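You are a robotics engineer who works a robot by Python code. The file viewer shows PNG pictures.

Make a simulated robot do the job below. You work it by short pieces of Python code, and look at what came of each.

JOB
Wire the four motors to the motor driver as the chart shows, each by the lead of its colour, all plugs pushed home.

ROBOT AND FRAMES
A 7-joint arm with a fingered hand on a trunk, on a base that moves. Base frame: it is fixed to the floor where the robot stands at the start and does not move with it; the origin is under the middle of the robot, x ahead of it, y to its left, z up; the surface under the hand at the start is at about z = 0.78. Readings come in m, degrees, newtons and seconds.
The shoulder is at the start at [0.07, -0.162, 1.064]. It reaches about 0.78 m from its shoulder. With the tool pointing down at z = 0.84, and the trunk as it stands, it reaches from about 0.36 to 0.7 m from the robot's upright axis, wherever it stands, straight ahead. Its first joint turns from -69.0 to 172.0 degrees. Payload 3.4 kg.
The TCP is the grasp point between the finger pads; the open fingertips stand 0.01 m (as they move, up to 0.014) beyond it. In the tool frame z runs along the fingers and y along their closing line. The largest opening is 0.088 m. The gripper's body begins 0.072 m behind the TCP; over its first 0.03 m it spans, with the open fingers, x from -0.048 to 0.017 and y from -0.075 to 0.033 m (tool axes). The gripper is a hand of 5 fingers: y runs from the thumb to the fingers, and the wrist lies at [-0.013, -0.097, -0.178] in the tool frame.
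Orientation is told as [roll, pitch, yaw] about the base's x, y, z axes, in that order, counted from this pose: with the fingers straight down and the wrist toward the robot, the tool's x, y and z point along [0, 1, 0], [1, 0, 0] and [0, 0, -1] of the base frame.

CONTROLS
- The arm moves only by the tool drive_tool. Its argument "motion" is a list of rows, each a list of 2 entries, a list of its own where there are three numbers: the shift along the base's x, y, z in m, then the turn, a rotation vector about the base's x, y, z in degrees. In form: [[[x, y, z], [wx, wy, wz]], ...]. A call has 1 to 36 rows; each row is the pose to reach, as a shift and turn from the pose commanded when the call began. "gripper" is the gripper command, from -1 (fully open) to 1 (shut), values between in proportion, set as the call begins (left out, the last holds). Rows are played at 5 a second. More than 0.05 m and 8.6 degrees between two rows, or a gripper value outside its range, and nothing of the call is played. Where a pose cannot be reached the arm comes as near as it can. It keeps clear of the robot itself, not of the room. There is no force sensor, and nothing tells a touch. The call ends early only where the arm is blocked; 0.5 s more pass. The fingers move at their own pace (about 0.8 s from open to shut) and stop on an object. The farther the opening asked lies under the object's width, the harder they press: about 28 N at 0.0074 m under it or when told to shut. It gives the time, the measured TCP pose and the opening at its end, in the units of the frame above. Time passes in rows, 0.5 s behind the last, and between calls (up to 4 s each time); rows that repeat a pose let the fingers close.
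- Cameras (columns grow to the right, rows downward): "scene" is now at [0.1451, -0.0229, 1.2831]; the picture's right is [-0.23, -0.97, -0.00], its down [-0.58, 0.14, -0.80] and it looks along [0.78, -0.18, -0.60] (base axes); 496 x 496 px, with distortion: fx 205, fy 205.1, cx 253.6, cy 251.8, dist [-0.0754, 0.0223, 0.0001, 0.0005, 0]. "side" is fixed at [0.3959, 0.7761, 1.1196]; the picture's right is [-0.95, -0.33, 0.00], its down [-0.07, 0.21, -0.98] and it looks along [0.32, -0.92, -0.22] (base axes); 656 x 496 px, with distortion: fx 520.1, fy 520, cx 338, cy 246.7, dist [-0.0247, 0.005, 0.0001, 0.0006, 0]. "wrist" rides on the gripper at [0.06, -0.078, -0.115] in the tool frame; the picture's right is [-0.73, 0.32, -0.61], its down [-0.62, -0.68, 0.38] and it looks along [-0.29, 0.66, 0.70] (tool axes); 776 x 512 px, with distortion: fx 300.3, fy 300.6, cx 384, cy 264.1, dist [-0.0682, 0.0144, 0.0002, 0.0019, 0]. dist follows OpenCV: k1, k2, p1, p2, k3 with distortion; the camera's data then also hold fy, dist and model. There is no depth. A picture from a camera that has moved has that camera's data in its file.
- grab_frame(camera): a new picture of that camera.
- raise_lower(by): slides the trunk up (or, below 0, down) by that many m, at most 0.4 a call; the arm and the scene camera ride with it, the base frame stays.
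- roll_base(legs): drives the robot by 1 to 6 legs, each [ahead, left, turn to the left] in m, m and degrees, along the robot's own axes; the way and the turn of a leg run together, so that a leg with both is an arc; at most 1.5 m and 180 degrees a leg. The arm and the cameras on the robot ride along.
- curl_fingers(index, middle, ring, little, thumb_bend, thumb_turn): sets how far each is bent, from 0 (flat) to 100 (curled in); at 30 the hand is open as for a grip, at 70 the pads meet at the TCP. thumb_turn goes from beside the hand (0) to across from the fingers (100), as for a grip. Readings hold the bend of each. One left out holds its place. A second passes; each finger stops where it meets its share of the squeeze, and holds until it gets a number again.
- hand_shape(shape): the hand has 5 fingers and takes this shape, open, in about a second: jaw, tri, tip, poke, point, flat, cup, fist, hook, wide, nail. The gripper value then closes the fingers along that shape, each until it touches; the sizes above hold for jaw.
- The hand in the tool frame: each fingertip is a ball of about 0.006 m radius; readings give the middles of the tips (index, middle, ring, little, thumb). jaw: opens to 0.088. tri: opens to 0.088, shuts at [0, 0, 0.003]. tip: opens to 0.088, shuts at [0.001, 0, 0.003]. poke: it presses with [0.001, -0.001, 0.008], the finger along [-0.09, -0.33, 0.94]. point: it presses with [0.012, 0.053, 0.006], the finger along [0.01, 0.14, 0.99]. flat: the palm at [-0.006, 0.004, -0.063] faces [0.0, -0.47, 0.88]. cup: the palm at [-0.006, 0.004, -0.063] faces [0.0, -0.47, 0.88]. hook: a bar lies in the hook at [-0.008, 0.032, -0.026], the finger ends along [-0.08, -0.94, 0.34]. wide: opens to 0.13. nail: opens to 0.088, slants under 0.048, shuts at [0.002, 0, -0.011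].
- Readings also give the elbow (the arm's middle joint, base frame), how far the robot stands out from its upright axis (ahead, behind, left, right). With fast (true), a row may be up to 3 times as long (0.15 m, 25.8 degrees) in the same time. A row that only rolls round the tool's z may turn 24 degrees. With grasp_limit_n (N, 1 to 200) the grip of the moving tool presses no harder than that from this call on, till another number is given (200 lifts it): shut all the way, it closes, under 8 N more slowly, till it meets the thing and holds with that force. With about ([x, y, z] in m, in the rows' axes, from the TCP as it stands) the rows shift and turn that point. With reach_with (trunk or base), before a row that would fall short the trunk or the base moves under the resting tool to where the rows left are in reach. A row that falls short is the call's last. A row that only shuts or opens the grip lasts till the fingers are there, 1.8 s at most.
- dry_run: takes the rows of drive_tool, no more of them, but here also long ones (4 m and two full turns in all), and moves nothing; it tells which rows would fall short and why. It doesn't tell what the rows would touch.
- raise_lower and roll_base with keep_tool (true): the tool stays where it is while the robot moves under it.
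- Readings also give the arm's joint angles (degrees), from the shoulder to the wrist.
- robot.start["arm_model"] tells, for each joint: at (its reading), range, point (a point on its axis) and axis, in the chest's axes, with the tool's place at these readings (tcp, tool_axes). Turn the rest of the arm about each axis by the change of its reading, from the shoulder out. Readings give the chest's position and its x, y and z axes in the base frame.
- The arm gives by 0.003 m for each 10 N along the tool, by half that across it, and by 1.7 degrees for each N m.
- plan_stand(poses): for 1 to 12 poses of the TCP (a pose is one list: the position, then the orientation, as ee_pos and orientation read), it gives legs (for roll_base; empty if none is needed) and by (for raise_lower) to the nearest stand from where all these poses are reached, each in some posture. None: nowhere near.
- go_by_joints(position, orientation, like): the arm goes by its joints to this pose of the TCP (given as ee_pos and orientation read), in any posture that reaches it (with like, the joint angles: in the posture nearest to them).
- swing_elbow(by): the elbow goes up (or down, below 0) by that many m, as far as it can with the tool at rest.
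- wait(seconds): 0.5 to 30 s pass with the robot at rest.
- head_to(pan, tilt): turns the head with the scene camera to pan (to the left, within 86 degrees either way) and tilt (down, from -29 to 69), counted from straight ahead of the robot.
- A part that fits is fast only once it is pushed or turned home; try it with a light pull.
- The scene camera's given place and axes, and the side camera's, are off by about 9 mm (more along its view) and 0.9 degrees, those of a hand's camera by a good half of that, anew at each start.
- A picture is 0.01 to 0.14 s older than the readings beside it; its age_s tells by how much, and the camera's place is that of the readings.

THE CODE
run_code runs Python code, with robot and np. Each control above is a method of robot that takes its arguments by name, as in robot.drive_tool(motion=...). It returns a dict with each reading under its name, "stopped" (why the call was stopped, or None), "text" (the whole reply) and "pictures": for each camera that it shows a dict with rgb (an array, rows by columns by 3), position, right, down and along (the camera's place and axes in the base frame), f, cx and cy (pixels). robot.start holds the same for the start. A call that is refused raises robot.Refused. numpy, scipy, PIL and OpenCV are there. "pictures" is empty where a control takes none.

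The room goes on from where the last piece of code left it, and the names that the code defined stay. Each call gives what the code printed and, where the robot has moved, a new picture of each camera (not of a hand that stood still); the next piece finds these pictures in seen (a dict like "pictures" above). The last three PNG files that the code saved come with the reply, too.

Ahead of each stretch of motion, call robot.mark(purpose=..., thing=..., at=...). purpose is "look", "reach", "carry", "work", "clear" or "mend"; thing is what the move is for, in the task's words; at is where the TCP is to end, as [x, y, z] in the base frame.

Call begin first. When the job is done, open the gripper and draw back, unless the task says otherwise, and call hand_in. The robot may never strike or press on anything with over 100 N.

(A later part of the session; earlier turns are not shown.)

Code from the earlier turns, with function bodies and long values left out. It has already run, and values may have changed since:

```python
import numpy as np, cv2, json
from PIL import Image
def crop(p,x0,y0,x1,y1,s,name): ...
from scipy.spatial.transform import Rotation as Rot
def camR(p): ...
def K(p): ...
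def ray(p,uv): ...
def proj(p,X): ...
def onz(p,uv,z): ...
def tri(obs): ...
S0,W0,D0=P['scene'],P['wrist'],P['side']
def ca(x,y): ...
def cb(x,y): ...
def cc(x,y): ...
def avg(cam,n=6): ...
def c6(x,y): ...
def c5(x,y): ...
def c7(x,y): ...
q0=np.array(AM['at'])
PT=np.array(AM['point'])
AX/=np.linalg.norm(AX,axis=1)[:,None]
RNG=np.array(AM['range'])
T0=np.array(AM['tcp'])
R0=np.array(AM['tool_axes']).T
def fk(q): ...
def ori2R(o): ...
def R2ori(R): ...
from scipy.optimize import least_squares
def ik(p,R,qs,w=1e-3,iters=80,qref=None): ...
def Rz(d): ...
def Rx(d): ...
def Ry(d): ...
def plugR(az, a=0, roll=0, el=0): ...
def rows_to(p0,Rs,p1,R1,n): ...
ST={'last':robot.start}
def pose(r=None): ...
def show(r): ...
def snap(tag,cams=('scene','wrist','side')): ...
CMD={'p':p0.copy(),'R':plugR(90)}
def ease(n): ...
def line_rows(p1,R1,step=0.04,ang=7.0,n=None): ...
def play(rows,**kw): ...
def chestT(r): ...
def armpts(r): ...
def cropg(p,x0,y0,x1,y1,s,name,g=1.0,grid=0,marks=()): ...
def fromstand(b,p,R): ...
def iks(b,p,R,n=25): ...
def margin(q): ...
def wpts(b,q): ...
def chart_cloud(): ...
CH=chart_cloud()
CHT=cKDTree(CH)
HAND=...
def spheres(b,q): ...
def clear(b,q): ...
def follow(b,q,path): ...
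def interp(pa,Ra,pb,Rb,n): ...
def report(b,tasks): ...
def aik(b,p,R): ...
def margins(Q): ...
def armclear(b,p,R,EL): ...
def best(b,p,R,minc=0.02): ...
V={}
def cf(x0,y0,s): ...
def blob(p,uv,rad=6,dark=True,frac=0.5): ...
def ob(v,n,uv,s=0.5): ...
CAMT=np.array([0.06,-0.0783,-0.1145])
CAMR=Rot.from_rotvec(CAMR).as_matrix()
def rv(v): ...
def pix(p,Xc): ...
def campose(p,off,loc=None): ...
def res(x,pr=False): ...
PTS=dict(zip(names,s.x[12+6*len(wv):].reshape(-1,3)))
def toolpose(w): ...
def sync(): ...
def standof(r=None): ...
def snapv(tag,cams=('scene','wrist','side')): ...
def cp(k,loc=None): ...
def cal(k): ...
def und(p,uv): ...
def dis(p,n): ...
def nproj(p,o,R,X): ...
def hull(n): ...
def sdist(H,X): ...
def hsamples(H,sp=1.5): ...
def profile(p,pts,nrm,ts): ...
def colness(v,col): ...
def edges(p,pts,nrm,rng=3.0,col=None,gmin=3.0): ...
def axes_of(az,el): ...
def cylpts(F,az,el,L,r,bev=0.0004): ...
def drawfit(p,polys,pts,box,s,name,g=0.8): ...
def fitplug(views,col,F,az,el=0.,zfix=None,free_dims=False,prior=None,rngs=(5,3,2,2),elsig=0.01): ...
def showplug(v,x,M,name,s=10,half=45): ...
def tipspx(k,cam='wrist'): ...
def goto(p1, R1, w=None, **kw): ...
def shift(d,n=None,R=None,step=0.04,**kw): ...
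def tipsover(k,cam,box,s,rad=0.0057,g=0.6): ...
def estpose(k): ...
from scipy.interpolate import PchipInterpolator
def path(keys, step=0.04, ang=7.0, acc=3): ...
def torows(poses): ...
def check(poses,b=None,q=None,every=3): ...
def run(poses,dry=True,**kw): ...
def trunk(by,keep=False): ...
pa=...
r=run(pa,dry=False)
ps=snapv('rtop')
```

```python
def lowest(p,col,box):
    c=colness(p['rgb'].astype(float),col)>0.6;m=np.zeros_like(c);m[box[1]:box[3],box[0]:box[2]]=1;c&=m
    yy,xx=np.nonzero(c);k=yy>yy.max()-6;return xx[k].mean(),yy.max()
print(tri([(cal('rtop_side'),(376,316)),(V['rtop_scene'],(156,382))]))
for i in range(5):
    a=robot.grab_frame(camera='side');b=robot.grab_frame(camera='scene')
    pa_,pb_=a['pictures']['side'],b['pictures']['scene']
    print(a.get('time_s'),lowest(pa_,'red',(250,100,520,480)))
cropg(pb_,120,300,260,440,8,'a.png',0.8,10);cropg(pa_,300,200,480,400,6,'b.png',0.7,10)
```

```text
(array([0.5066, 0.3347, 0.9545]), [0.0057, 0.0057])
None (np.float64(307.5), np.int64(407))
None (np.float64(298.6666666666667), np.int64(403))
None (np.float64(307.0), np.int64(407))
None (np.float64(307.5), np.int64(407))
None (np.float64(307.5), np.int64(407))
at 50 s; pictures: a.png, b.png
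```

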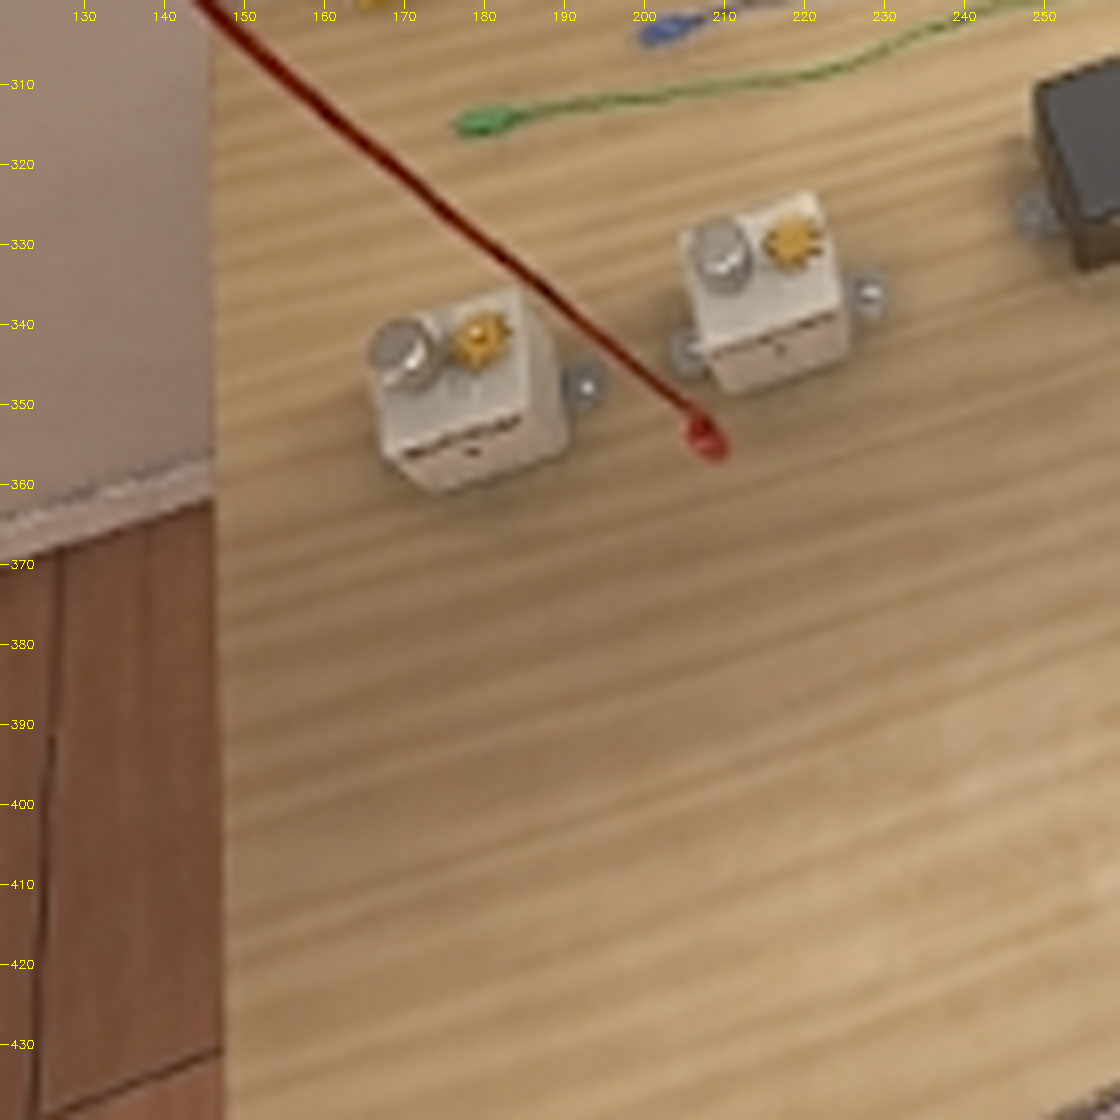

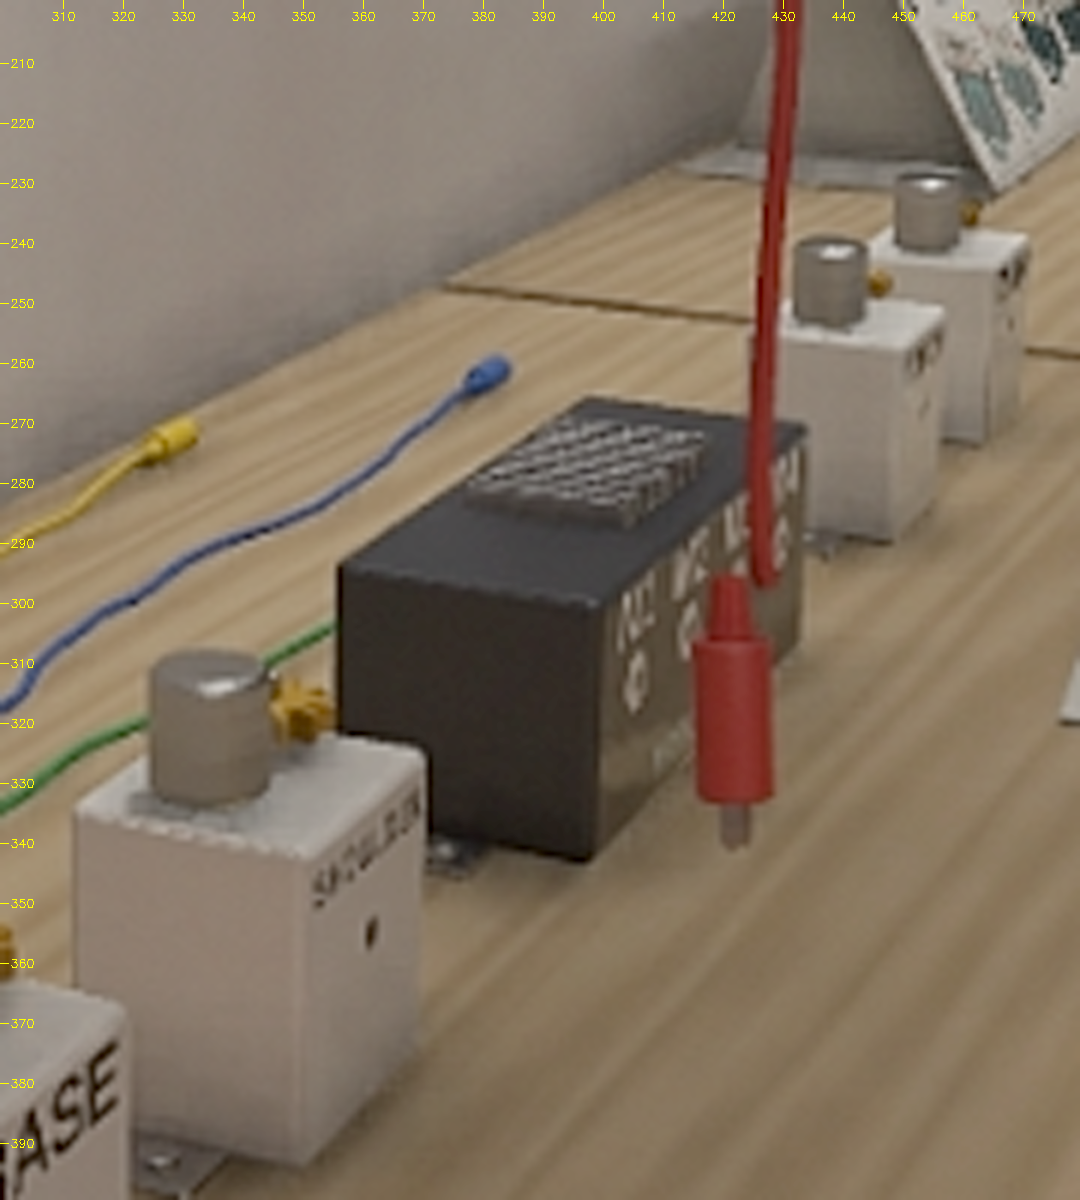

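```python
HPOLY=np.array([(776,190),(700,222),(660,203),(575,190),(540,183),(487,175),(440,208),(410,240),(388,275),(375,262),(352,260),(346,270),(358,292),(372,310),(358,350),(368,372),(408,382),(432,396),(465,382),(520,338),(545,378),(612,432),(622,470),(636,512),(776,512)])
HM=cv2.fillPoly(np.zeros((512,776),np.uint8),[HPOLY.astype(np.int32)],1)>0
def camat(p,R):
    w=dict(V['rtop_wrist']);Rc=R@CAMR;w.update(position=p+R@CAMT,right=Rc[:,0],down=Rc[:,1],along=Rc[:,2]);w.pop('loc',None);return cal(w)
def seen_from(p,R,X):
    w=camat(np.array(p,float),R);out=[]
    for x in np.atleast_2d(X):
        uv=proj(w,x);d=w['position']-x;ok=0<=uv[0]<776 and 0<=uv[1]<512
        out.append((tuple(uv.round(0)),'vis' if ok and not HM[int(uv[1]),int(uv[0])] else 'hid',round(float(np.degrees(np.arcsin(-(Rz(6.2)@d)[0]/np.linalg.norm(d))))),round(float(np.linalg.norm(d)),2)))
    return out
Ms=np.array([PTS[k] for k in ('M1','M2','M3','M4')])
for p,R in [([0.44,-0.06,0.87],plugR(30,5)),([0.45,-0.09,0.86],plugR(10,5)),([0.46,-0.10,0.85],plugR(-6,5)),([0.46,-0.12,0.85],plugR(-6,5,20))]:
    print(p,[(tuple(int(v) for v in a[0]),)+a[1:] for a in seen_from(p,R,Ms)])
pa=path([([0.475,0.27,1.49],plugR(112,5,0,78)),([0.47,0.18,1.42],plugR(105,5,0,72)),([0.47,0.04,1.33],plugR(90,5,10,55)),([0.46,-0.02,1.12],plugR(50,5,20,25)),([0.45,-0.06,0.95],plugR(15,5,10,6)),([0.455,-0.09,0.855],plugR(5,5,0,0))],step=0.035)
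q=check(pa);print(len(pa),robot.dry_run(motion=torows(pa[:36]))['text'])
```

```text
[0.44, -0.06, 0.87] [((241, 169), 'vis', 37, 0.23), ((307, 168), 'vis', 34, 0.25), ((358, 169), 'vis', 30, 0.28), ((397, 170), 'vis', 26, 0.31)]
[0.45, -0.09, 0.86] [((135, 217), 'vis', 30, 0.18), ((225, 184), 'vis', 27, 0.2), ((289, 162), 'vis', 23, 0.23), ((334, 148), 'vis', 20, 0.26)]
[0.46, -0.1, 0.85] [((89, 300), 'vis', 21, 0.16), ((185, 222), 'vis', 19, 0.17), ((249, 171), 'vis', 16, 0.2), ((294, 139), 'vis', 14, 0.23)]
[0.46, -0.12, 0.85] [((93, 333), 'vis', 17, 0.18), ((174, 244), 'vis', 18, 0.17), ((243, 173), 'vis', 17, 0.18), ((298, 120), 'vis', 15, 0.2)]
0 [0.497 0.247 1.59 ] [114.  45. -84. 128. -93.  15. -63.] jump 9 el [ 0.44 -0.21  1.55] (0.407, 'upper') n 84
3 [0.477 0.27  1.507] [  86.   38.  -68.  140. -132.   33.  -42.] jump 10 el [ 0.48 -0.18  1.44] (0.341, 'upper') n 73
5 NO IK [0.4715 0.2365 1.4526]
6 NO IK [0.4704 0.2073 1.4364]
7 NO IK [0.47   0.1779 1.4185]
8 NO IK [0.47   0.1483 1.4008]
9 NO IK [0.47   0.1177 1.3852]
10 NO IK [0.47   0.0878 1.3695]
11 NO IK [0.47   0.0595 1.351 ]
12 NO IK [0.47   0.0378 1.3263]
13 NO IK [0.4693 0.0236 1.2954]
14 NO IK [0.4679 0.0128 1.2622]
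15 NO IK [0.4664 0.0051 1.2327]
16 NO IK [ 0.4647 -0.0018  1.2023]
17 NO IK [ 0.463  -0.0082  1.1723]
18 NO IK [ 0.4611 -0.0151  1.1405]
19 NO IK [ 0.4595 -0.0224  1.1104]
20 [ 0.458 -0.029  1.083] [ -23.   49.  -14.  142. -164.   74.  -82.] jump 104 el [ 0.17 -0.24  1.25] (0.101, 'hand') n 27
21 [ 0.456 -0.035  1.057] [-26.  34.  -9. 138.   9. -80.  89.] jump 173 el [ 0.14 -0.18  1.2 ] (0.086, 'hand') n 21
22 [ 0.454 -0.04   1.034] [-13.  51. -34. 135.   4. -81. 118.] jump 29 el [ 0.2  -0.24  1.24] (0.075, 'hand') n 16
23 [ 0.452 -0.045  1.01 ] [-26.   5.   2. 130.  -9. -81.  70.] jump 48 el [ 0.11 -0.04  1.16] (0.069, 'hand') n 10
24 [ 0.451 -0.051  0.983] [-26.   1.   1. 124. -17. -78.  73.] jump 8 el [ 0.12 -0.01  1.16] (0.068, 'hand') n 22
27 [ 0.453 -0.08   0.886] [-17.  -4.   2.  96. -38. -69.  92.] jump 11 el [0.16 0.01 1.15] (0.074, 'hand') n 38
29 [ 0.455 -0.09   0.855] [-13.  -4.   2.  84. -43. -67. 100.] jump 4 el [0.18 0.01 1.14] (0.081, 'hand') n 45
30 would fall short: row 6, 7, 8, 9, 10, 11, 12, 13, 14, 15, 16, 17, 18, 19, 20, 21, 22, 23, 24, 25, 26, 27, 28, 29, 30 (row 6: joint 4 at its end (1 is at the shoulder); short by 0.024 m and 2.0 degrees; another posture of the arm reaches the last pose; with reach_with the robot looks for a place from which the rows are in reach)
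fingertips at the last pose, as now bent (base frame): [[0.457, -0.099, 0.867], [0.442, -0.089, 0.903], [0.428, -0.088, 0.907], [0.417, -0.088, 0.91], [0.453, -0.078, 0.868]]
at 55 s; pictures: scene, wrist, side
```

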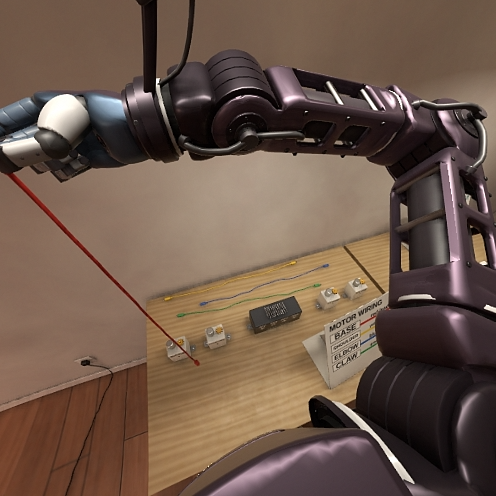

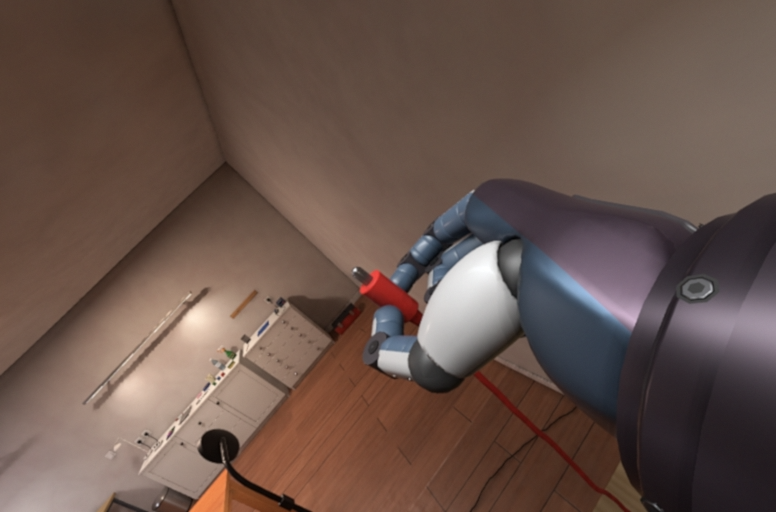

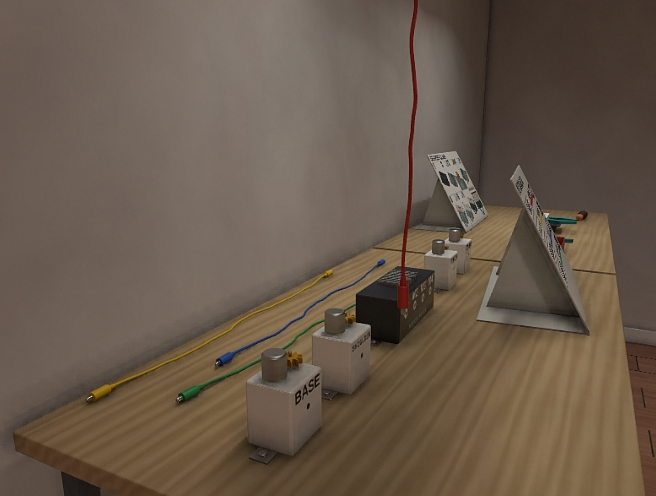

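```python
def fkv(Q):
    N=len(Q);R=np.tile(np.eye(3),(N,1,1));t=np.zeros((N,3));pts=[]
    for i in range(7):
        p=R@PT[i]+t;a=R@AX[i];pts.append(p)
        Ri=Rot.from_rotvec(a*np.radians(Q[:,i]-q0[i])[:,None]).as_matrix()
        R=Ri@R;t=np.einsum('nij,nj->ni',Ri,t-p)+p
    return R@T0+t,R@R0,np.stack(pts,1)
HC=np.array([h[0] for h in HAND]);HR=np.array([h[1] for h in HAND])
UP=np.array([np.cos(np.radians(5)),0,np.sin(np.radians(5))])
def optpath(pos,Rend,b=None,qs=None,qe=None,elp=None,wpos=300,mlim=18,cmin=0.05,N=None):
    # pos: N target places (last one exact); returns joint path
    b=b or standof();qs=np.array(ST['last']['joint angles']) if qs is None else qs;pos=np.array(pos,float);N=len(pos)
    Rb=Rz(b[2]);o=np.array([b[0],b[1],b[3]])
    if qe is None: qe=best(b,pos[-1],Rend)[1]
    def f(x):
        Q=x.reshape(N,7);t,R,pts=fkv(Q);t=t@Rb.T+o;R=Rb@R;pts=pts@Rb.T+o;QQ=np.vstack([qs,Q])
        w=np.full(N,float(wpos));w[-1]=3000
        r=[((t-pos)*w[:,None]).ravel(),(np.diff(QQ,axis=0)/12).ravel(),(np.diff(QQ,2,axis=0)/5).ravel(),Rot.from_matrix(R[-1]@Rend.T).as_rotvec()*600]
        r.append((np.clip(mlim-np.minimum(Q-RNG[:,0],RNG[:,1]-Q),0,None)/2.5).ravel())
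        if elp is not None: r.append((np.degrees(np.arcsin(np.clip((R@UP)[:,2],-1,1)))-elp)/25)
        s=np.linspace(0,1,5)[None,:,None]
        C=np.concatenate([pts[:,1:2]+(pts[:,3:4]-pts[:,1:2])*s,pts[:,3:4]+(pts[:,5:6]-pts[:,3:4])*s,t[:,None]+np.einsum('nij,kj->nki',R,HC)],1)
        d=CHT.query(C)[0]-np.r_[[0.062]*5,[0.055]*5,HR];r.append((np.clip(cmin-d,0,None)*150).ravel())
        return np.concatenate(r)
    x0=(qs+(qe-qs)*(np.arange(1,N+1)/N)[:,None]).ravel()
    s=least_squares(f,x0,x_scale=10,max_nfev=60);Q=s.x.reshape(N,7);t,R,_=fkv(Q)
    keys=[(Rb@t[i]+o,Rb@R[i]) for i in range(N)];keys[-1]=(pos[-1],Rend)
    return keys,Q
def resample(pts,N):
    pts=np.array([CMD['p']]+list(pts),float);s=np.r_[0,np.cumsum(np.linalg.norm(np.diff(pts,axis=0),axis=1))]
    return PchipInterpolator(s,pts)(np.linspace(0,s[-1],N+1)[1:])
pos=resample([[0.485,0.27,1.49],[0.485,0.18,1.42],[0.485,0.05,1.33],[0.48,-0.02,1.12],[0.46,-0.06,0.95],[0.45,-0.09,0.86]],12)
keys,Q=optpath(pos,plugR(10,5,10),elp=np.interp(pos[:,2],[0.86,1.1,1.5],[0,25,70]))
for k,q_ in zip(keys,Q): print(k[0].round(3),q_.round(0),(k[1]@UP).round(2))
pa=path(keys,step=0.035);q=check(pa);print(len(pa),robot.dry_run(motion=torows(pa[:36]))['text'])
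```

```text
[0.488 0.269 1.525] [ 86.  37. -67. 123. -64.  28. -77.] [0.43 0.24 0.87]
[0.485 0.256 1.468] [ 56.  30. -55. 118. -43.  40. -82.] [0.81 0.32 0.49]
[0.485 0.189 1.426] [ 27.  29. -43. 117. -21.  52. -84.] [0.9  0.43 0.05]
[0.485 0.122 1.386] [  3.  25. -37. 117.   1.  60. -83.] [ 0.77  0.6  -0.21]
[0.485 0.062 1.344] [-14.  18. -34. 121.  22.  64. -81.] [ 0.62  0.76 -0.18]
[0.485 0.028 1.288] [-25.  11. -34. 125.  41.  64. -78.] [ 0.56  0.83 -0.  ]
[0.484 0.005 1.216] [-31.   5. -32. 126.  60.  63. -77.] [0.6  0.79 0.15]
[ 0.481 -0.014  1.142] [-33.   0. -26. 125.  79.  63. -79.] [0.7  0.68 0.22]
[ 0.476 -0.032  1.071] [-32.  -3. -20. 121.  97.  63. -82.] [0.79 0.57 0.22]
[ 0.467 -0.048  0.999] [-29.  -5. -12. 115. 115.  63. -87.] [0.87 0.46 0.17]
[ 0.458 -0.067  0.928] [-24.  -6.  -2. 105. 133.  63. -93.] [0.94 0.34 0.08]
[ 0.45 -0.09  0.86] [ -15.   -6.   11.   91.  151.   63. -100.] [0.98 0.17 0.  ]
0 [0.499 0.243 1.595] [115.  45. -84. 126. -79.  15. -75.] jump 5 el [ 0.44 -0.21  1.55] (0.408, 'upper') n 82
3 [0.492 0.263 1.554] [106.  41. -83. 125. -60.  16. -85.] jump 8 el [ 0.46 -0.19  1.52] (0.395, 'upper') n 72
6 [0.487 0.269 1.516] [ 85.  37. -70. 123. -56.  27. -82.] jump 7 el [ 0.49 -0.18  1.44] (0.338, 'upper') n 68
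9 [0.485 0.263 1.486] [ 66.  32. -59. 120. -50.  36. -81.] jump 6 el [ 0.48 -0.16  1.35] (0.254, 'upper') n 60
12 [0.485 0.249 1.459] [ 56.  33. -60. 118. -31.  39. -90.] jump 7 el [ 0.46 -0.16  1.31] (0.21, 'upper') n 61
15 [0.485 0.212 1.438] [ 40.  33. -52. 117. -20.  47. -91.] jump 7 el [ 0.41 -0.16  1.25] (0.148, 'upper') n 64
18 [0.485 0.174 1.416] [ 29.  35. -52. 116.  -4.  53. -97.] jump 5 el [ 0.37 -0.17  1.23] (0.128, 'upper') n 57
21 [0.485 0.139 1.396] [  19.   35.  -53.  117.   11.   59. -100.] jump 5 el [ 0.33 -0.17  1.2 ] (0.123, 'upper') n 52
24 [0.485 0.104 1.375] [  11.   35.  -55.  118.   24.   67. -103.] jump 4 el [ 0.29 -0.17  1.19] (0.129, 'fore') n 47
27 [0.485 0.07  1.352] [   5.   34.  -57.  121.   37.   74. -103.] jump 4 el [ 0.26 -0.16  1.18] (0.141, 'fore') n 37
30 [0.485 0.045 1.321] [  -2.   30.  -57.  123.   47.   80. -100.] jump 4 el [ 0.23 -0.15  1.17] (0.166, 'fore') n 32
33 [0.485 0.024 1.279] [-14.  23. -50. 125.  55.  79. -92.] jump 3 el [ 0.17 -0.11  1.16] (0.21, 'fore') n 31
36 [0.484 0.006 1.222] [-20.  18. -45. 126.  68.  80. -86.] jump 6 el [ 0.14 -0.09  1.16] (0.24, 'fore') n 30
39 [ 0.481 -0.013  1.147] [-27.  11. -36. 125.  83.  76. -81.] jump 5 el [ 0.1  -0.05  1.17] (0.171, 'hand') n 26
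42 [ 0.475 -0.035  1.06 ] [-27.   9. -28. 120. 105.  77. -80.] jump 8 el [ 0.11 -0.04  1.16] (0.109, 'hand') n 24
45 [ 0.463 -0.056  0.966] [-23.  10. -22. 111. 130.  78. -78.] jump 9 el [ 0.13 -0.06  1.16] (0.085, 'hand') n 24
48 [ 0.453 -0.081  0.883] [-17.  13. -15.  97. 154.  75. -76.] jump 8 el [ 0.16 -0.07  1.15] (0.071, 'hand') n 48
50 [ 0.45 -0.09  0.86] [-14.  15. -13.  91. 162.  73. -76.] jump 2 el [ 0.17 -0.08  1.15] (0.071, 'hand') n 67
51 would fall short: row 29, 30, 31, 32, 33, 34, 35, 36 (row 29: joint 6 at its end (1 is at the shoulder); short by 0.012 m and 304.0 degrees; another posture of the arm reaches the last pose; with reach_with the robot looks for a place from which the rows are in reach)
fingertips at the last pose, as now bent (base frame): [[0.476, 0.019, 1.254], [0.438, 0.03, 1.248], [0.426, 0.021, 1.245], [0.417, 0.015, 1.244], [0.472, 0.021, 1.233]]
at 55 s; pictures: scene, wrist, side
```

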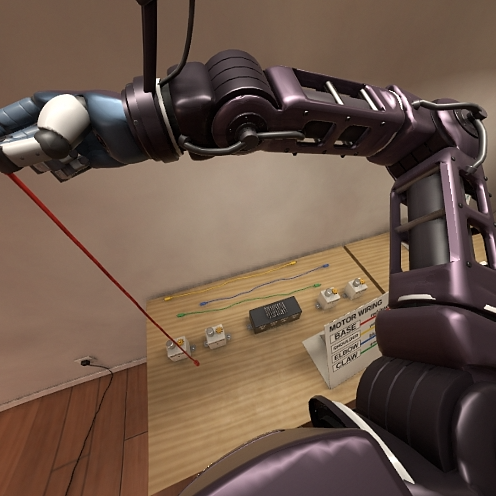

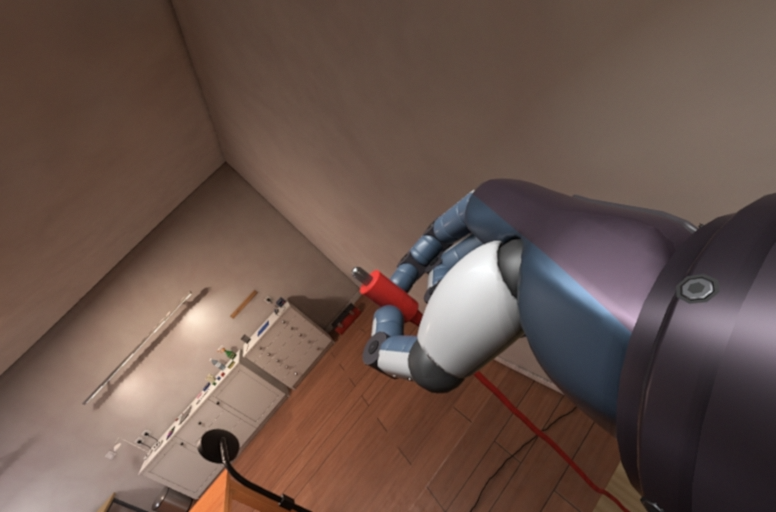

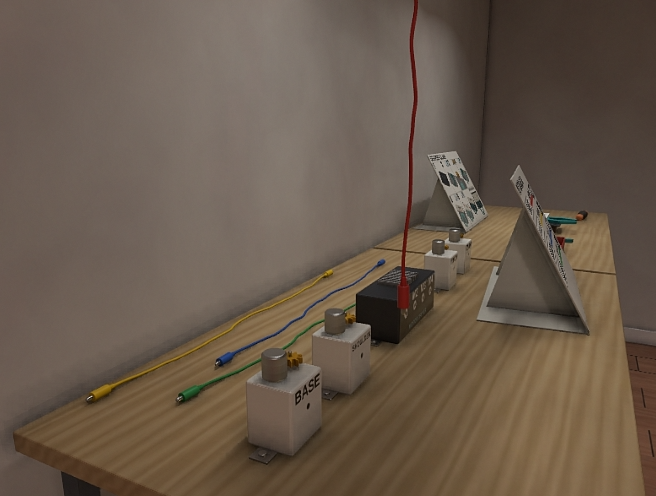

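```python
def best(b,p,R,minc=0.03):
    Q,EL=aik(b,p,R)
    k=(Q[:,5]>-10)&(Q[:,2]<-60)&(Q[:,1]<100)&(Q[:,4]<0) if len(Q) else []
    if not np.any(k): return None
    Q,EL=Q[k],EL[k];c=armclear(b,p,R,EL);m=margins(Q);m2=np.where(c>minc,m,m-100);i=np.argmax(m2)
    return m2[i],Q[i],EL[i],c[i]
for bx in (0.154,0.09,0.04):
  for h in (1.45,1.33,1.25):
    b=(bx,0.15,0,h);out=[]
    for n,p,R in [('look',[0.45,-0.09,0.86],plugR(10,5,10)),('M3',[0.535,-0.15,0.811],plugR(-6.2,5,0)),('M3r',[0.535,-0.15,0.811],plugR(-6.2,5,20)),('f',[0.49,0.24,0.775],plugR(90,5))]:
        x=best(b,p,R);out.append((n,None if x is None else (int(x[0]),[int(v) for v in x[1]],round(float(x[3]),2))))
    print(b,out)
```

```text
(0.154, 0.15, 0, 1.45) [('look', (11, [51, 35, -132, 90, -152, 64, 4], 0.07)), ('M3', (24, [43, 21, -122, 44, -129, 56, -15], 0.08)), ('M3r', (34, [40, 34, -107, 52, -129, 40, -27], 0.03)), ('f', None)]
(0.154, 0.15, 0, 1.33) [('look', (3, [71, 44, -140, 119, -147, 77, 6], 0.06)), ('M3', (9, [66, 36, -133, 87, -129, 71, -1], 0.06)), ('M3r', (11, [70, 46, -135, 90, -128, 48, -7], 0.03)), ('f', (0, [57, -9, -144, 80, -163, 67, -35], 0.2))]
(0.154, 0.15, 0, 1.25) [('look', None), ('M3', (4, [83, 39, -142, 104, -123, 74, 2], 0.06)), ('M3r', (-81, [76, 58, -126, 106, -127, 62, -14], 0.01)), ('f', (4, [70, -8, -141, 100, -156, 76, -32], 0.18))]
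(0.09, 0.15, 0, 1.45) [('look', (19, [52, 33, -126, 80, -144, 60, -8], 0.08)), ('M3', None), ('M3r', None), ('f', None)]
(0.09, 0.15, 0, 1.33) [('look', (9, [75, 41, -137, 109, -138, 70, -2], 0.06)), ('M3', (13, [66, 30, -130, 71, -121, 67, -13], 0.05)), ('M3r', (1, [75, 35, -145, 75, -108, 38, -18], 0.03)), ('f', (3, [60, -8, -143, 70, -159, 56, -40], 0.2))]
(0.09, 0.15, 0, 1.25) [('look', (4, [91, 45, -142, 123, -131, 75, -3], 0.06)), ('M3', (7, [83, 34, -139, 89, -116, 71, -9], 0.04)), ('M3r', (-79, [76, 51, -121, 91, -117, 60, -25], 0.0)), ('f', (9, [72, -5, -137, 91, -154, 65, -41], 0.17))]
(0.04, 0.15, 0, 1.45) [('look', (23, [52, 30, -120, 69, -139, 57, -19], 0.08)), ('M3', None), ('M3r', None), ('f', None)]
(0.04, 0.15, 0, 1.33) [('look', (12, [74, 40, -130, 99, -133, 68, -12], 0.07)), ('M3', (16, [65, 24, -128, 53, -114, 64, -26], 0.06)), ('M3r', (-70, [62, 36, -115, 59, -110, 51, -39], 0.01)), ('f', (7, [59, -8, -139, 59, -156, 47, -49], 0.2))]
(0.04, 0.15, 0, 1.25) [('look', (7, [92, 42, -139, 113, -125, 71, -11], 0.06)), ('M3', (10, [81, 30, -136, 75, -110, 69, -20], 0.04)), ('M3r', (-77, [78, 43, -124, 78, -108, 57, -33], -0.0)), ('f', (11, [72, -3, -134, 81, -152, 58, -50], 0.16))]
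at 55 s; pictures: none, as the robot has not moved
```

```python
pos=resample([[0.49,0.28,1.49],[0.505,0.19,1.41],[0.52,0.11,1.30],[0.515,0.03,1.12],[0.485,-0.04,0.96],[0.46,-0.09,0.86]],12)
Rend=plugR(8,5,12)
keys,Q=optpath(pos,Rend,elp=np.interp(pos[:,2],[0.86,1.1,1.5],[0,25,70]),mlim=15,wpos=150)
for k,q_ in zip(keys,Q): print(k[0].round(3),q_.round(0),(k[1]@UP).round(2))
pa=path(keys,step=0.035,ang=7.5);q=check(pa);print(len(pa),robot.dry_run(motion=torows(keys))['text'])
```

```text
[0.491 0.274 1.529] [111.  39. -85. 126. -80.  23. -73.] [0.04 0.37 0.93]
[0.49  0.266 1.472] [108.  38. -87. 127. -77.  31. -74.] [0.14 0.52 0.84]
[0.504 0.212 1.425] [105.  46. -89. 129. -75.  40. -75.] [0.28 0.62 0.73]
[0.514 0.161 1.372] [102.  54. -92. 130. -76.  47. -74.] [0.44 0.66 0.6 ]
[0.521 0.118 1.313] [ 97.  59. -96. 130. -80.  52. -70.] [0.6  0.66 0.46]
[0.52  0.085 1.25 ] [  91.   61. -101.  129.  -88.   54.  -64.] [0.72 0.62 0.31]
[0.518 0.057 1.183] [  86.   61. -105.  127.  -97.   56.  -56.] [0.81 0.56 0.17]
[0.515 0.029 1.117] [  80.   59. -110.  123. -108.   57.  -47.] [0.89 0.46 0.06]
[0.506 0.    1.051] [  73.   55. -115.  118. -119.   59.  -36.] [ 0.93  0.35 -0.03]
[ 0.492 -0.028  0.986] [  67.   50. -119.  111. -129.   60.  -24.] [ 0.97  0.25 -0.08]
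[ 0.477 -0.058  0.921] [  60.   44. -124.  102. -140.   61.  -11.] [ 0.98  0.17 -0.07]
[ 0.46 -0.09  0.86] [  51.   37. -130.   89. -151.   63.    2.] [0.99 0.14 0.  ]
0 [0.498 0.248 1.59 ] [115.  44. -83. 126. -83.  17. -72.] jump 1 el [ 0.44 -0.21  1.55] (0.408, 'upper') n 86
3 [0.49  0.272 1.506] [114.  38. -91. 126. -74.  23. -77.] jump 5 el [ 0.46 -0.18  1.55] (0.408, 'upper') n 69
6 [0.503 0.215 1.427] [112.  46. -97. 129. -71.  34. -77.] jump 4 el [ 0.44 -0.21  1.54] (0.401, 'upper') n 60
9 [0.517 0.145 1.352] [ 111.   55. -107.  131.  -73.   42.  -75.] jump 3 el [ 0.41 -0.25  1.51] (0.392, 'upper') n 53
12 [0.521 0.092 1.264] [ 103.   59. -112.  130.  -83.   48.  -67.] jump 4 el [ 0.4  -0.26  1.48] (0.306, 'hand') n 46
15 [0.517 0.05  1.169] [  89.   60. -112.  127.  -99.   54.  -54.] jump 5 el [ 0.4  -0.26  1.43] (0.221, 'hand') n 38
18 [0.509 0.01  1.074] [  73.   57. -109.  120. -115.   60.  -41.] jump 5 el [ 0.4  -0.26  1.38] (0.146, 'hand') n 26
21 [ 0.49  -0.03   0.981] [  56.   53. -106.  111. -132.   66.  -29.] jump 5 el [ 0.39 -0.24  1.33] (0.096, 'hand') n 28
24 [ 0.469 -0.074  0.889] [  41.   46. -104.   96. -151.   69.  -18.] jump 7 el [ 0.37 -0.21  1.27] (0.078, 'fore') n 55
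26 [ 0.46 -0.09  0.86] [  35.   43. -103.   89. -158.   70.  -14.] jump 2 el [ 0.36 -0.2   1.25] (0.06, 'fore') n 69
27 every row is in reach
fingertips at the last pose, as now bent (base frame): [[0.462, -0.101, 0.87], [0.449, -0.099, 0.907], [0.434, -0.1, 0.912], [0.424, -0.101, 0.915], [0.458, -0.081, 0.875]]
at 55 s; pictures: scene, wrist, side
```

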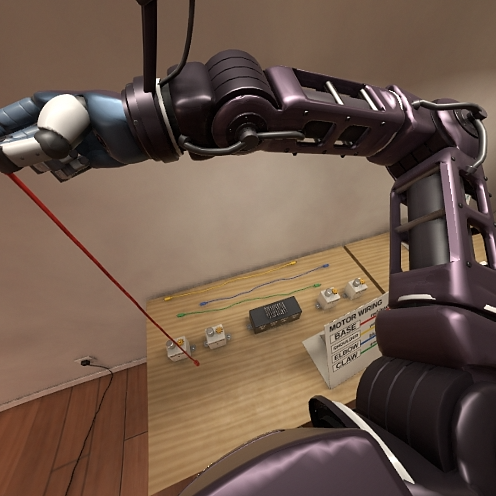

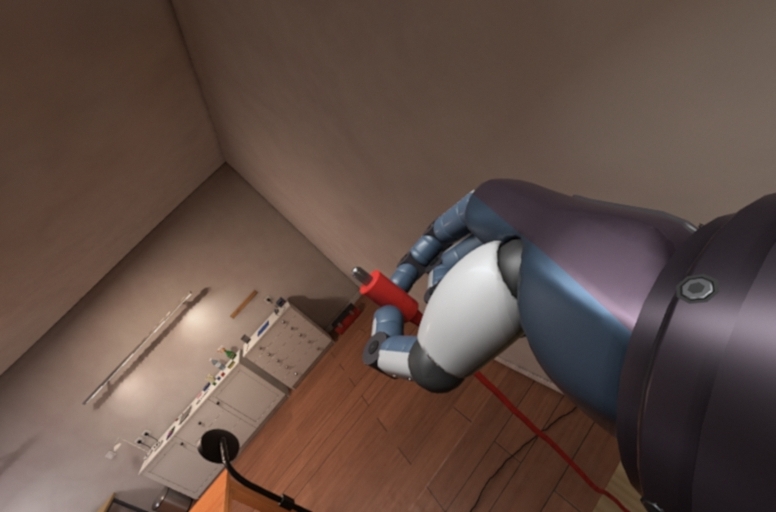

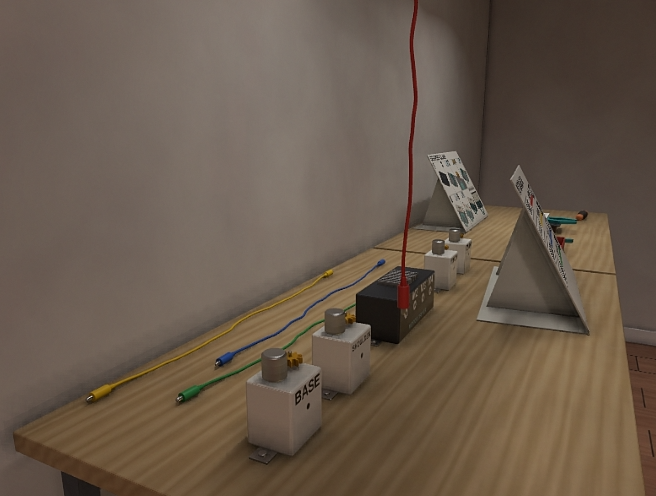

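```python
rest_keys=keys[9:]
r=run(path(keys[:9],step=0.035,ang=7.5),dry=False);show(r)
ps=snapv('rmid')
```

```text
stopped None
time_s 60.0
ee_pos [0.5044, 0.0011, 1.0507]
orientation [2.8, 40.5, -70.7]
gripper_width 0.0093
bend [74.0, 99.0, 100.0, 100.0, 50.0, 100.0]
fingertips [[0.004, 0.0085, -0.0111], [-0.0072, -0.0022, -0.0475], [-0.0209, -0.0035, -0.0538], [-0.0316, -0.0046, -0.0579], [0.0025, -0.0125, -0.0117]]
joint angles [79.8, 53.4, -123.5, 118.8, -119.1, 54.0, -31.9]
elbow [0.4205, -0.2463, 1.3993]
robot x, y, heading [0.153, 0.1527, -0.2]
chest position [0.1545, 0.1484, 1.4514]
at 60 s; pictures: scene, wrist, side
```

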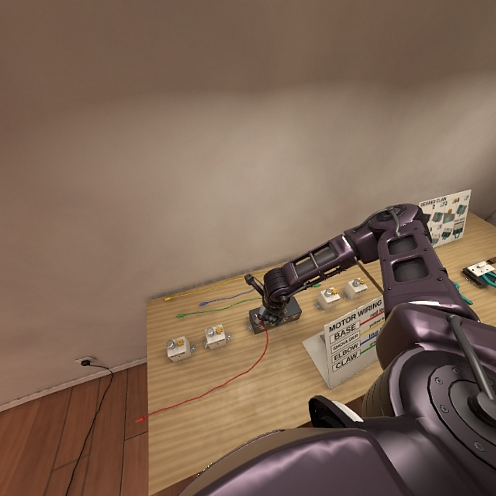

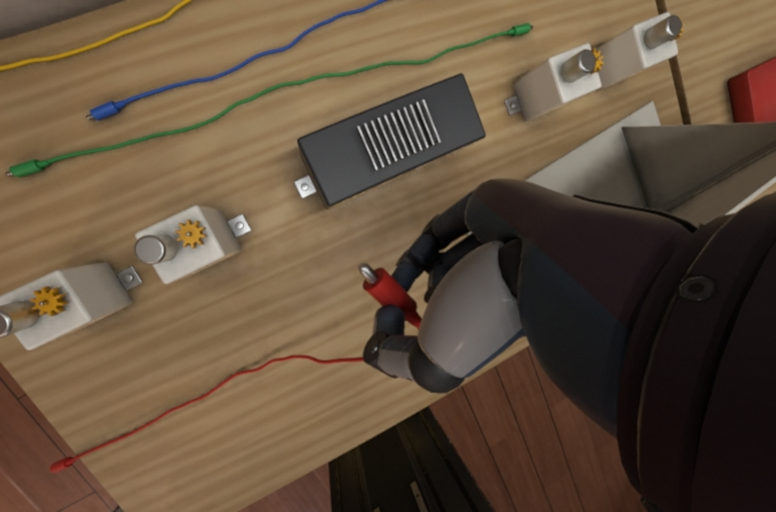

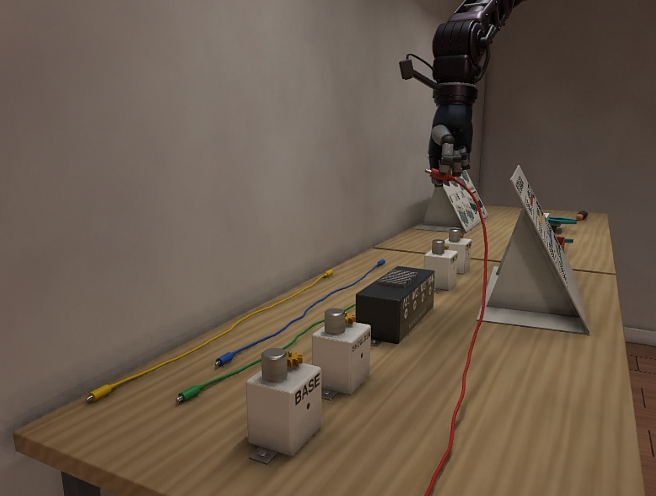

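```python
print('plug2',tri([(cal('rmid_wrist'),(61,465)),(V['rmid_scene'],(141,419))]),onz(cal('rmid_wrist'),(61,465),0.78))
for uv in [(80,457),(200,397),(280,359),(350,361)]: print(onz(cal('rmid_wrist'),uv,0.782))
print('table end',onz(cal('rmid_wrist'),(0,362),0.7805),onz(cal('rmid_wrist'),(120,508),0.7805))
def inhand(k,col,views=('wrist','side'),F0=None,u0=None,show_=True,elsig=10,**kw):
    t,Rt=toolpose(V[k+'_wrist']);F=t+Rt@(np.array([0.0185,0,-0.0105]) if F0 is None else F0);u=Rt@(UP if u0 is None else u0)
    x,M,rm=fitplug([k+'_'+v for v in views],col,F,np.arctan2(u[1],u[0]),np.arcsin(u[2]),elsig=elsig,**kw)
    u=axes_of(x[3],x[4])[0];Ft=Rt.T@(x[:3]-t);ut=Rt.T@u
    print(k,views,'F',x[:3],'az,el',np.degrees(x[3:5]).round(1),'tool F',Ft,'yaw,pitch',np.degrees([np.arcsin(ut[1]),np.arcsin(ut[2])]).round(1),np.round(rm,2),'r',round(x[6],5))
    return x,M,Ft,ut
for k in ['rl2','rl3']: inhand(k,'red');inhand(k,'red',('wrist',))
inhand('rmid','red',('wrist',),u0=np.array([1,0,-0.1]))
x,M,Ft,ut=inhand('rmid','red',u0=np.array([1,0,-0.1]),rngs=(6,4,3,2,2))
showplug('rmid_wrist',x,M[0],'a.png',10,40);showplug('rmid_side',x,M[1],'b.png',14,25);
```

```text
plug2 (array([0.4651, 0.4551, 0.7831]), [0.0038, 0.0038]) [0.4672 0.4617 0.78  ]
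[0.4628 0.4356 0.782 ]
[0.4426 0.2642 0.782 ]
[0.4261 0.1474 0.782 ]
[0.3659 0.0704 0.782 ]
table end [0.6164 0.422  0.7805] [0.3704 0.4504 0.7805]
rl2 ('wrist', 'side') F [0.8323 0.038  0.826 ] az,el [86.7  5. ] tool F [ 0.0187 -0.0024 -0.0124] yaw,pitch [-4.4 -0.4] [0.14 0.57] r 0.00612
rl2 ('wrist',) F [0.8339 0.0374 0.8239] az,el [84.1  1.8] tool F [ 0.0181 -0.0007 -0.0103] yaw,pitch [-1.7  2.8] [0.09] r 0.00622
rl3 ('wrist', 'side') F [0.837  0.0366 1.2039] az,el [82.2  5.1] tool F [ 0.0179  0.0003 -0.0106] yaw,pitch [ 0.2 -0.5] [0.07 0.82] r 0.00635
rl3 ('wrist',) F [0.8353 0.0372 1.2061] az,el [84.8  8. ] tool F [ 0.0185 -0.0014 -0.0127] yaw,pitch [-2.3 -3.4] [0.08] r 0.00624
rmid ('wrist',) F [ 0.5222 -0.0029  1.0641] az,el [13.  13.2] tool F [ 0.0181 -0.0012 -0.0144] yaw,pitch [ -3.7 -11.2] [0.12] r 0.0062
rmid ('wrist', 'side') F [ 0.5218 -0.003   1.0621] az,el [12.9 11.7] tool F [ 0.0176 -0.     -0.0129] yaw,pitch [ -2.7 -10.1] [0.11 0.44] r 0.00628
at 60 s; pictures: a.png, b.png
```

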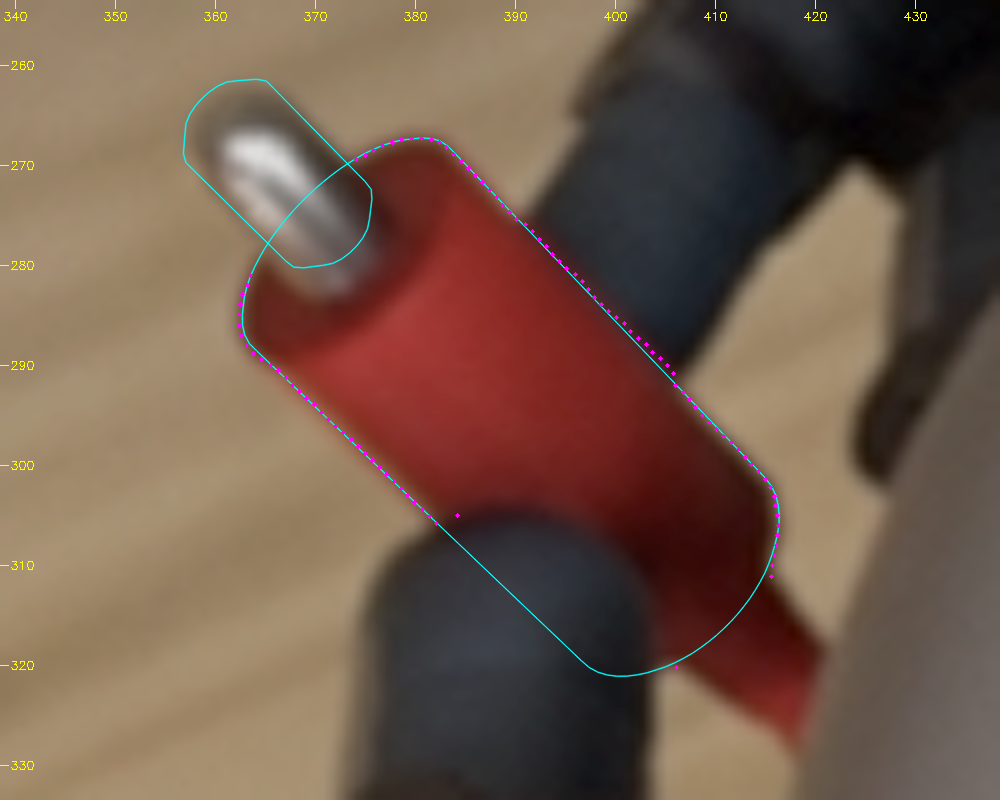

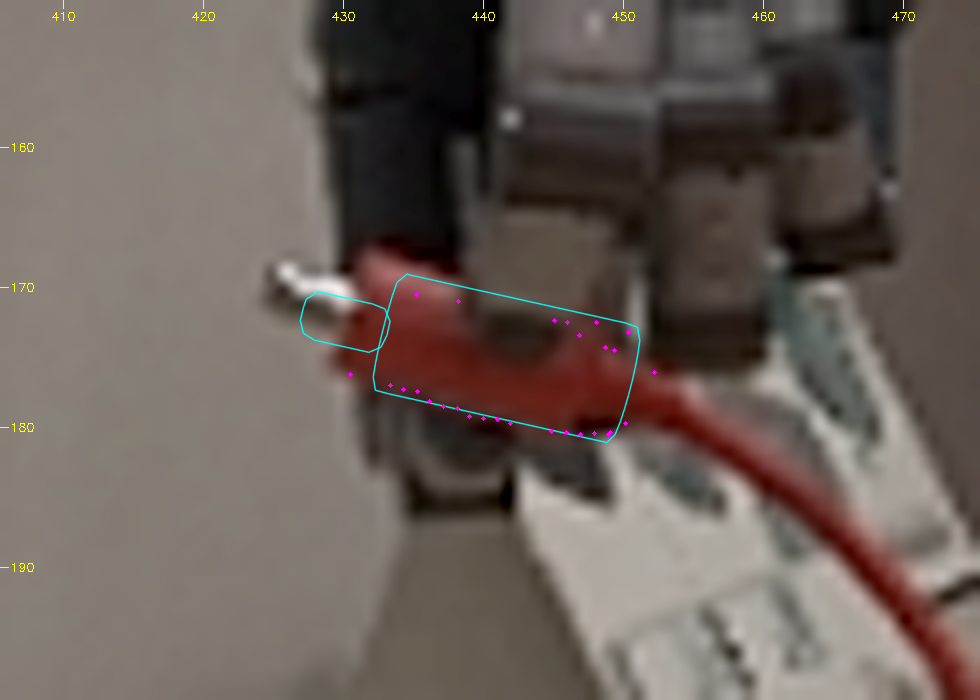

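```python
k1=[([0.505,-0.11,0.975],plugR(5,5,30,0)),([0.50,-0.235,0.93],plugR(0,5,22,0))]
pa=path(k1,step=0.035);q=check(pa,every=2);print(len(pa),robot.dry_run(motion=torows(pa))['text'])
print(seen_from(k1[-1][0],k1[-1][1],np.vstack([Ms,[[0.526,-0.39,0.823],[0.51,-0.54,0.823]]])))
```

```text
0 [ 0.506 -0.008  1.044] [  77.   54. -122.  118. -121.   55.  -31.] jump 3 el [ 0.42 -0.25  1.39] (0.122, 'hand') n 28
2 [ 0.506 -0.052  1.009] [  73.   57. -123.  114. -129.   53.  -24.] jump 5 el [ 0.4  -0.26  1.38] (0.081, 'hand') n 32
4 [ 0.505 -0.11   0.975] [  68.   59. -124.  106. -134.   50.  -21.] jump 4 el [ 0.38 -0.27  1.37] (0.049, 'hand') n 45
6 [ 0.503 -0.171  0.949] [  65.   61. -125.   98. -134.   46.  -23.] jump 5 el [ 0.37 -0.27  1.36] (0.032, 'hand') n 80
8 [ 0.501 -0.224  0.933] [  62.   62. -125.   89. -133.   41.  -27.] jump 3 el [ 0.36 -0.27  1.36] (0.026, 'hand') n 110
9 [ 0.5   -0.235  0.93 ] [  62.   62. -125.   87. -133.   40.  -28.] jump 2 el [ 0.36 -0.27  1.36] (0.025, 'hand') n 118
10 every row is in reach
fingertips at the last pose, as now bent (base frame): [[0.501, -0.247, 0.938], [0.488, -0.251, 0.975], [0.473, -0.251, 0.98], [0.463, -0.251, 0.983], [0.5, -0.228, 0.946]]
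[((np.float64(84.0), np.float64(497.0)), 'vis', 1, 0.29), ((np.float64(149.0), np.float64(425.0)), 'vis', 1, 0.27), ((np.float64(206.0), np.float64(362.0)), 'vis', 1, 0.25), ((np.float64(255.0), np.float64(311.0)), 'vis', 1, 0.25), ((np.float64(403.0), np.float64(162.0)), 'vis', 0, 0.31), ((np.float64(474.0), np.float64(88.0)), 'vis', 0, 0.42)]
at 60 s; pictures: scene, wrist, side
```

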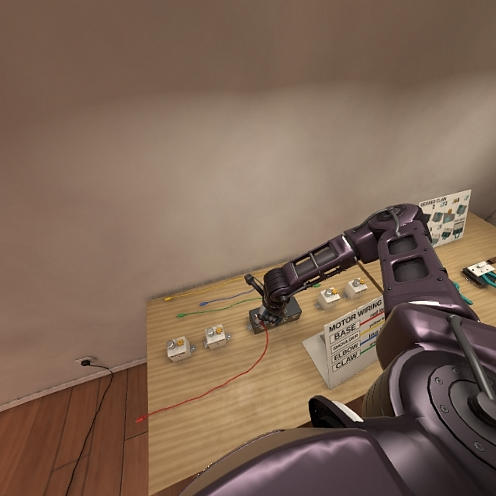

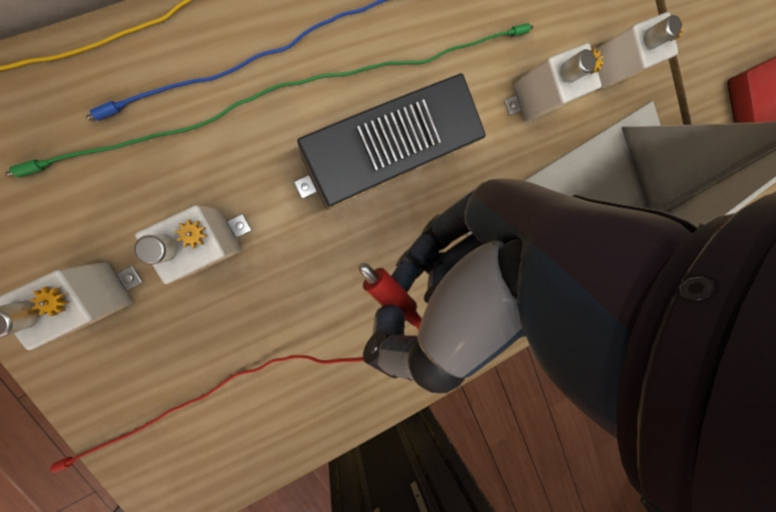

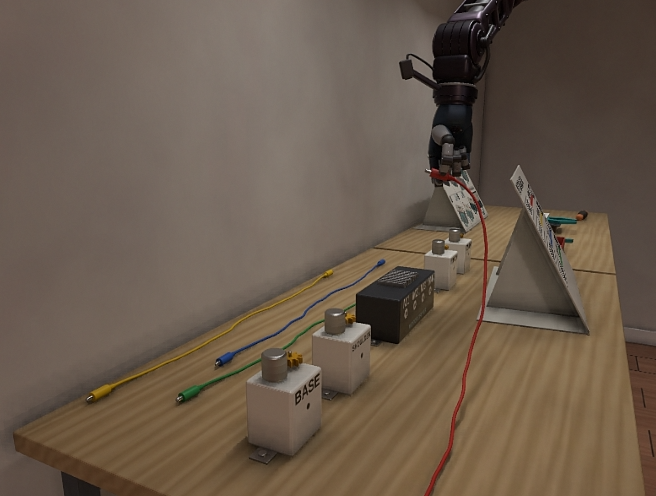

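```python
w=cal('rmid_wrist');sd=cal('rmid_side')
print('plate',onz(w,(530,179),0.783),onz(w,(654,101),0.783),'rib foot',onz(w,(622,127),0.783))
print('top edge',[onz(w,uv,z) for uv in [(728,212),(775,180)] for z in (1.04,1.05)])
print('side TL',onz(sd,c6(543,233),1.04),onz(sd,c6(543,233),1.035),'TR',onz(sd,c6(590,150),1.04),onz(sd,c6(590,150),1.035))
print('TL tri',tri([(sd,c6(543,233)),(S0,ca(815,238)),(V['way1_scene'],ca(815,238))]))
print('TR tri',tri([(sd,c6(590,150)),(V['way1_scene'],cf(280,220,6)(1133,82))]))
print('plate corners',tri([(sd,c6(440,760)),(w,(654,101))]),tri([(sd,c6(342,1080)),(cal('start_wrist'),cc(608,847))]))
print('ribs',tri([(sd,c6(458,806)),(w,(622,127))]),tri([(sd,c6(400,1000)),(cal('start_wrist'),cc(683,919))]))
cropg(w,480,0,776,240,5,'a.png',0.7,20,[proj(w,x) for x in CH[::7]])
```

```text
plate [ 0.4487 -0.309   0.783 ] [ 0.4457 -0.598   0.783 ] rib foot [ 0.4379 -0.5125  0.783 ]
top edge [array([ 0.4101, -0.2565,  1.04  ]), array([ 0.4195, -0.2393,  1.05  ]), array([ 0.4067, -0.312 ,  1.04  ]), array([ 0.4164, -0.2911,  1.05  ])]
side TL [ 0.4189 -0.233   1.04  ] [ 0.4205 -0.2955  1.035 ] TR [ 0.4135 -0.6978  1.04  ] [ 0.4148 -0.7892  1.035 ]
TL tri (array([ 0.4161, -0.1825,  1.0423]), [0.0023, 0.0015, 0.0008])
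TR tri (array([ 0.4119, -0.6075,  1.0444]), [0.0007, 0.0007])
plate corners (array([ 0.4504, -0.5904,  0.7859]), [0.004, 0.004]) (array([ 0.4578, -0.1826,  0.7792]), [0.0005, 0.0005])
ribs (array([ 0.4405, -0.5065,  0.7869]), [0.0015, 0.0015]) (array([ 0.4469, -0.2706,  0.7787]), [0.0001, 0.0001])
at 60 s; pictures: a.png
```

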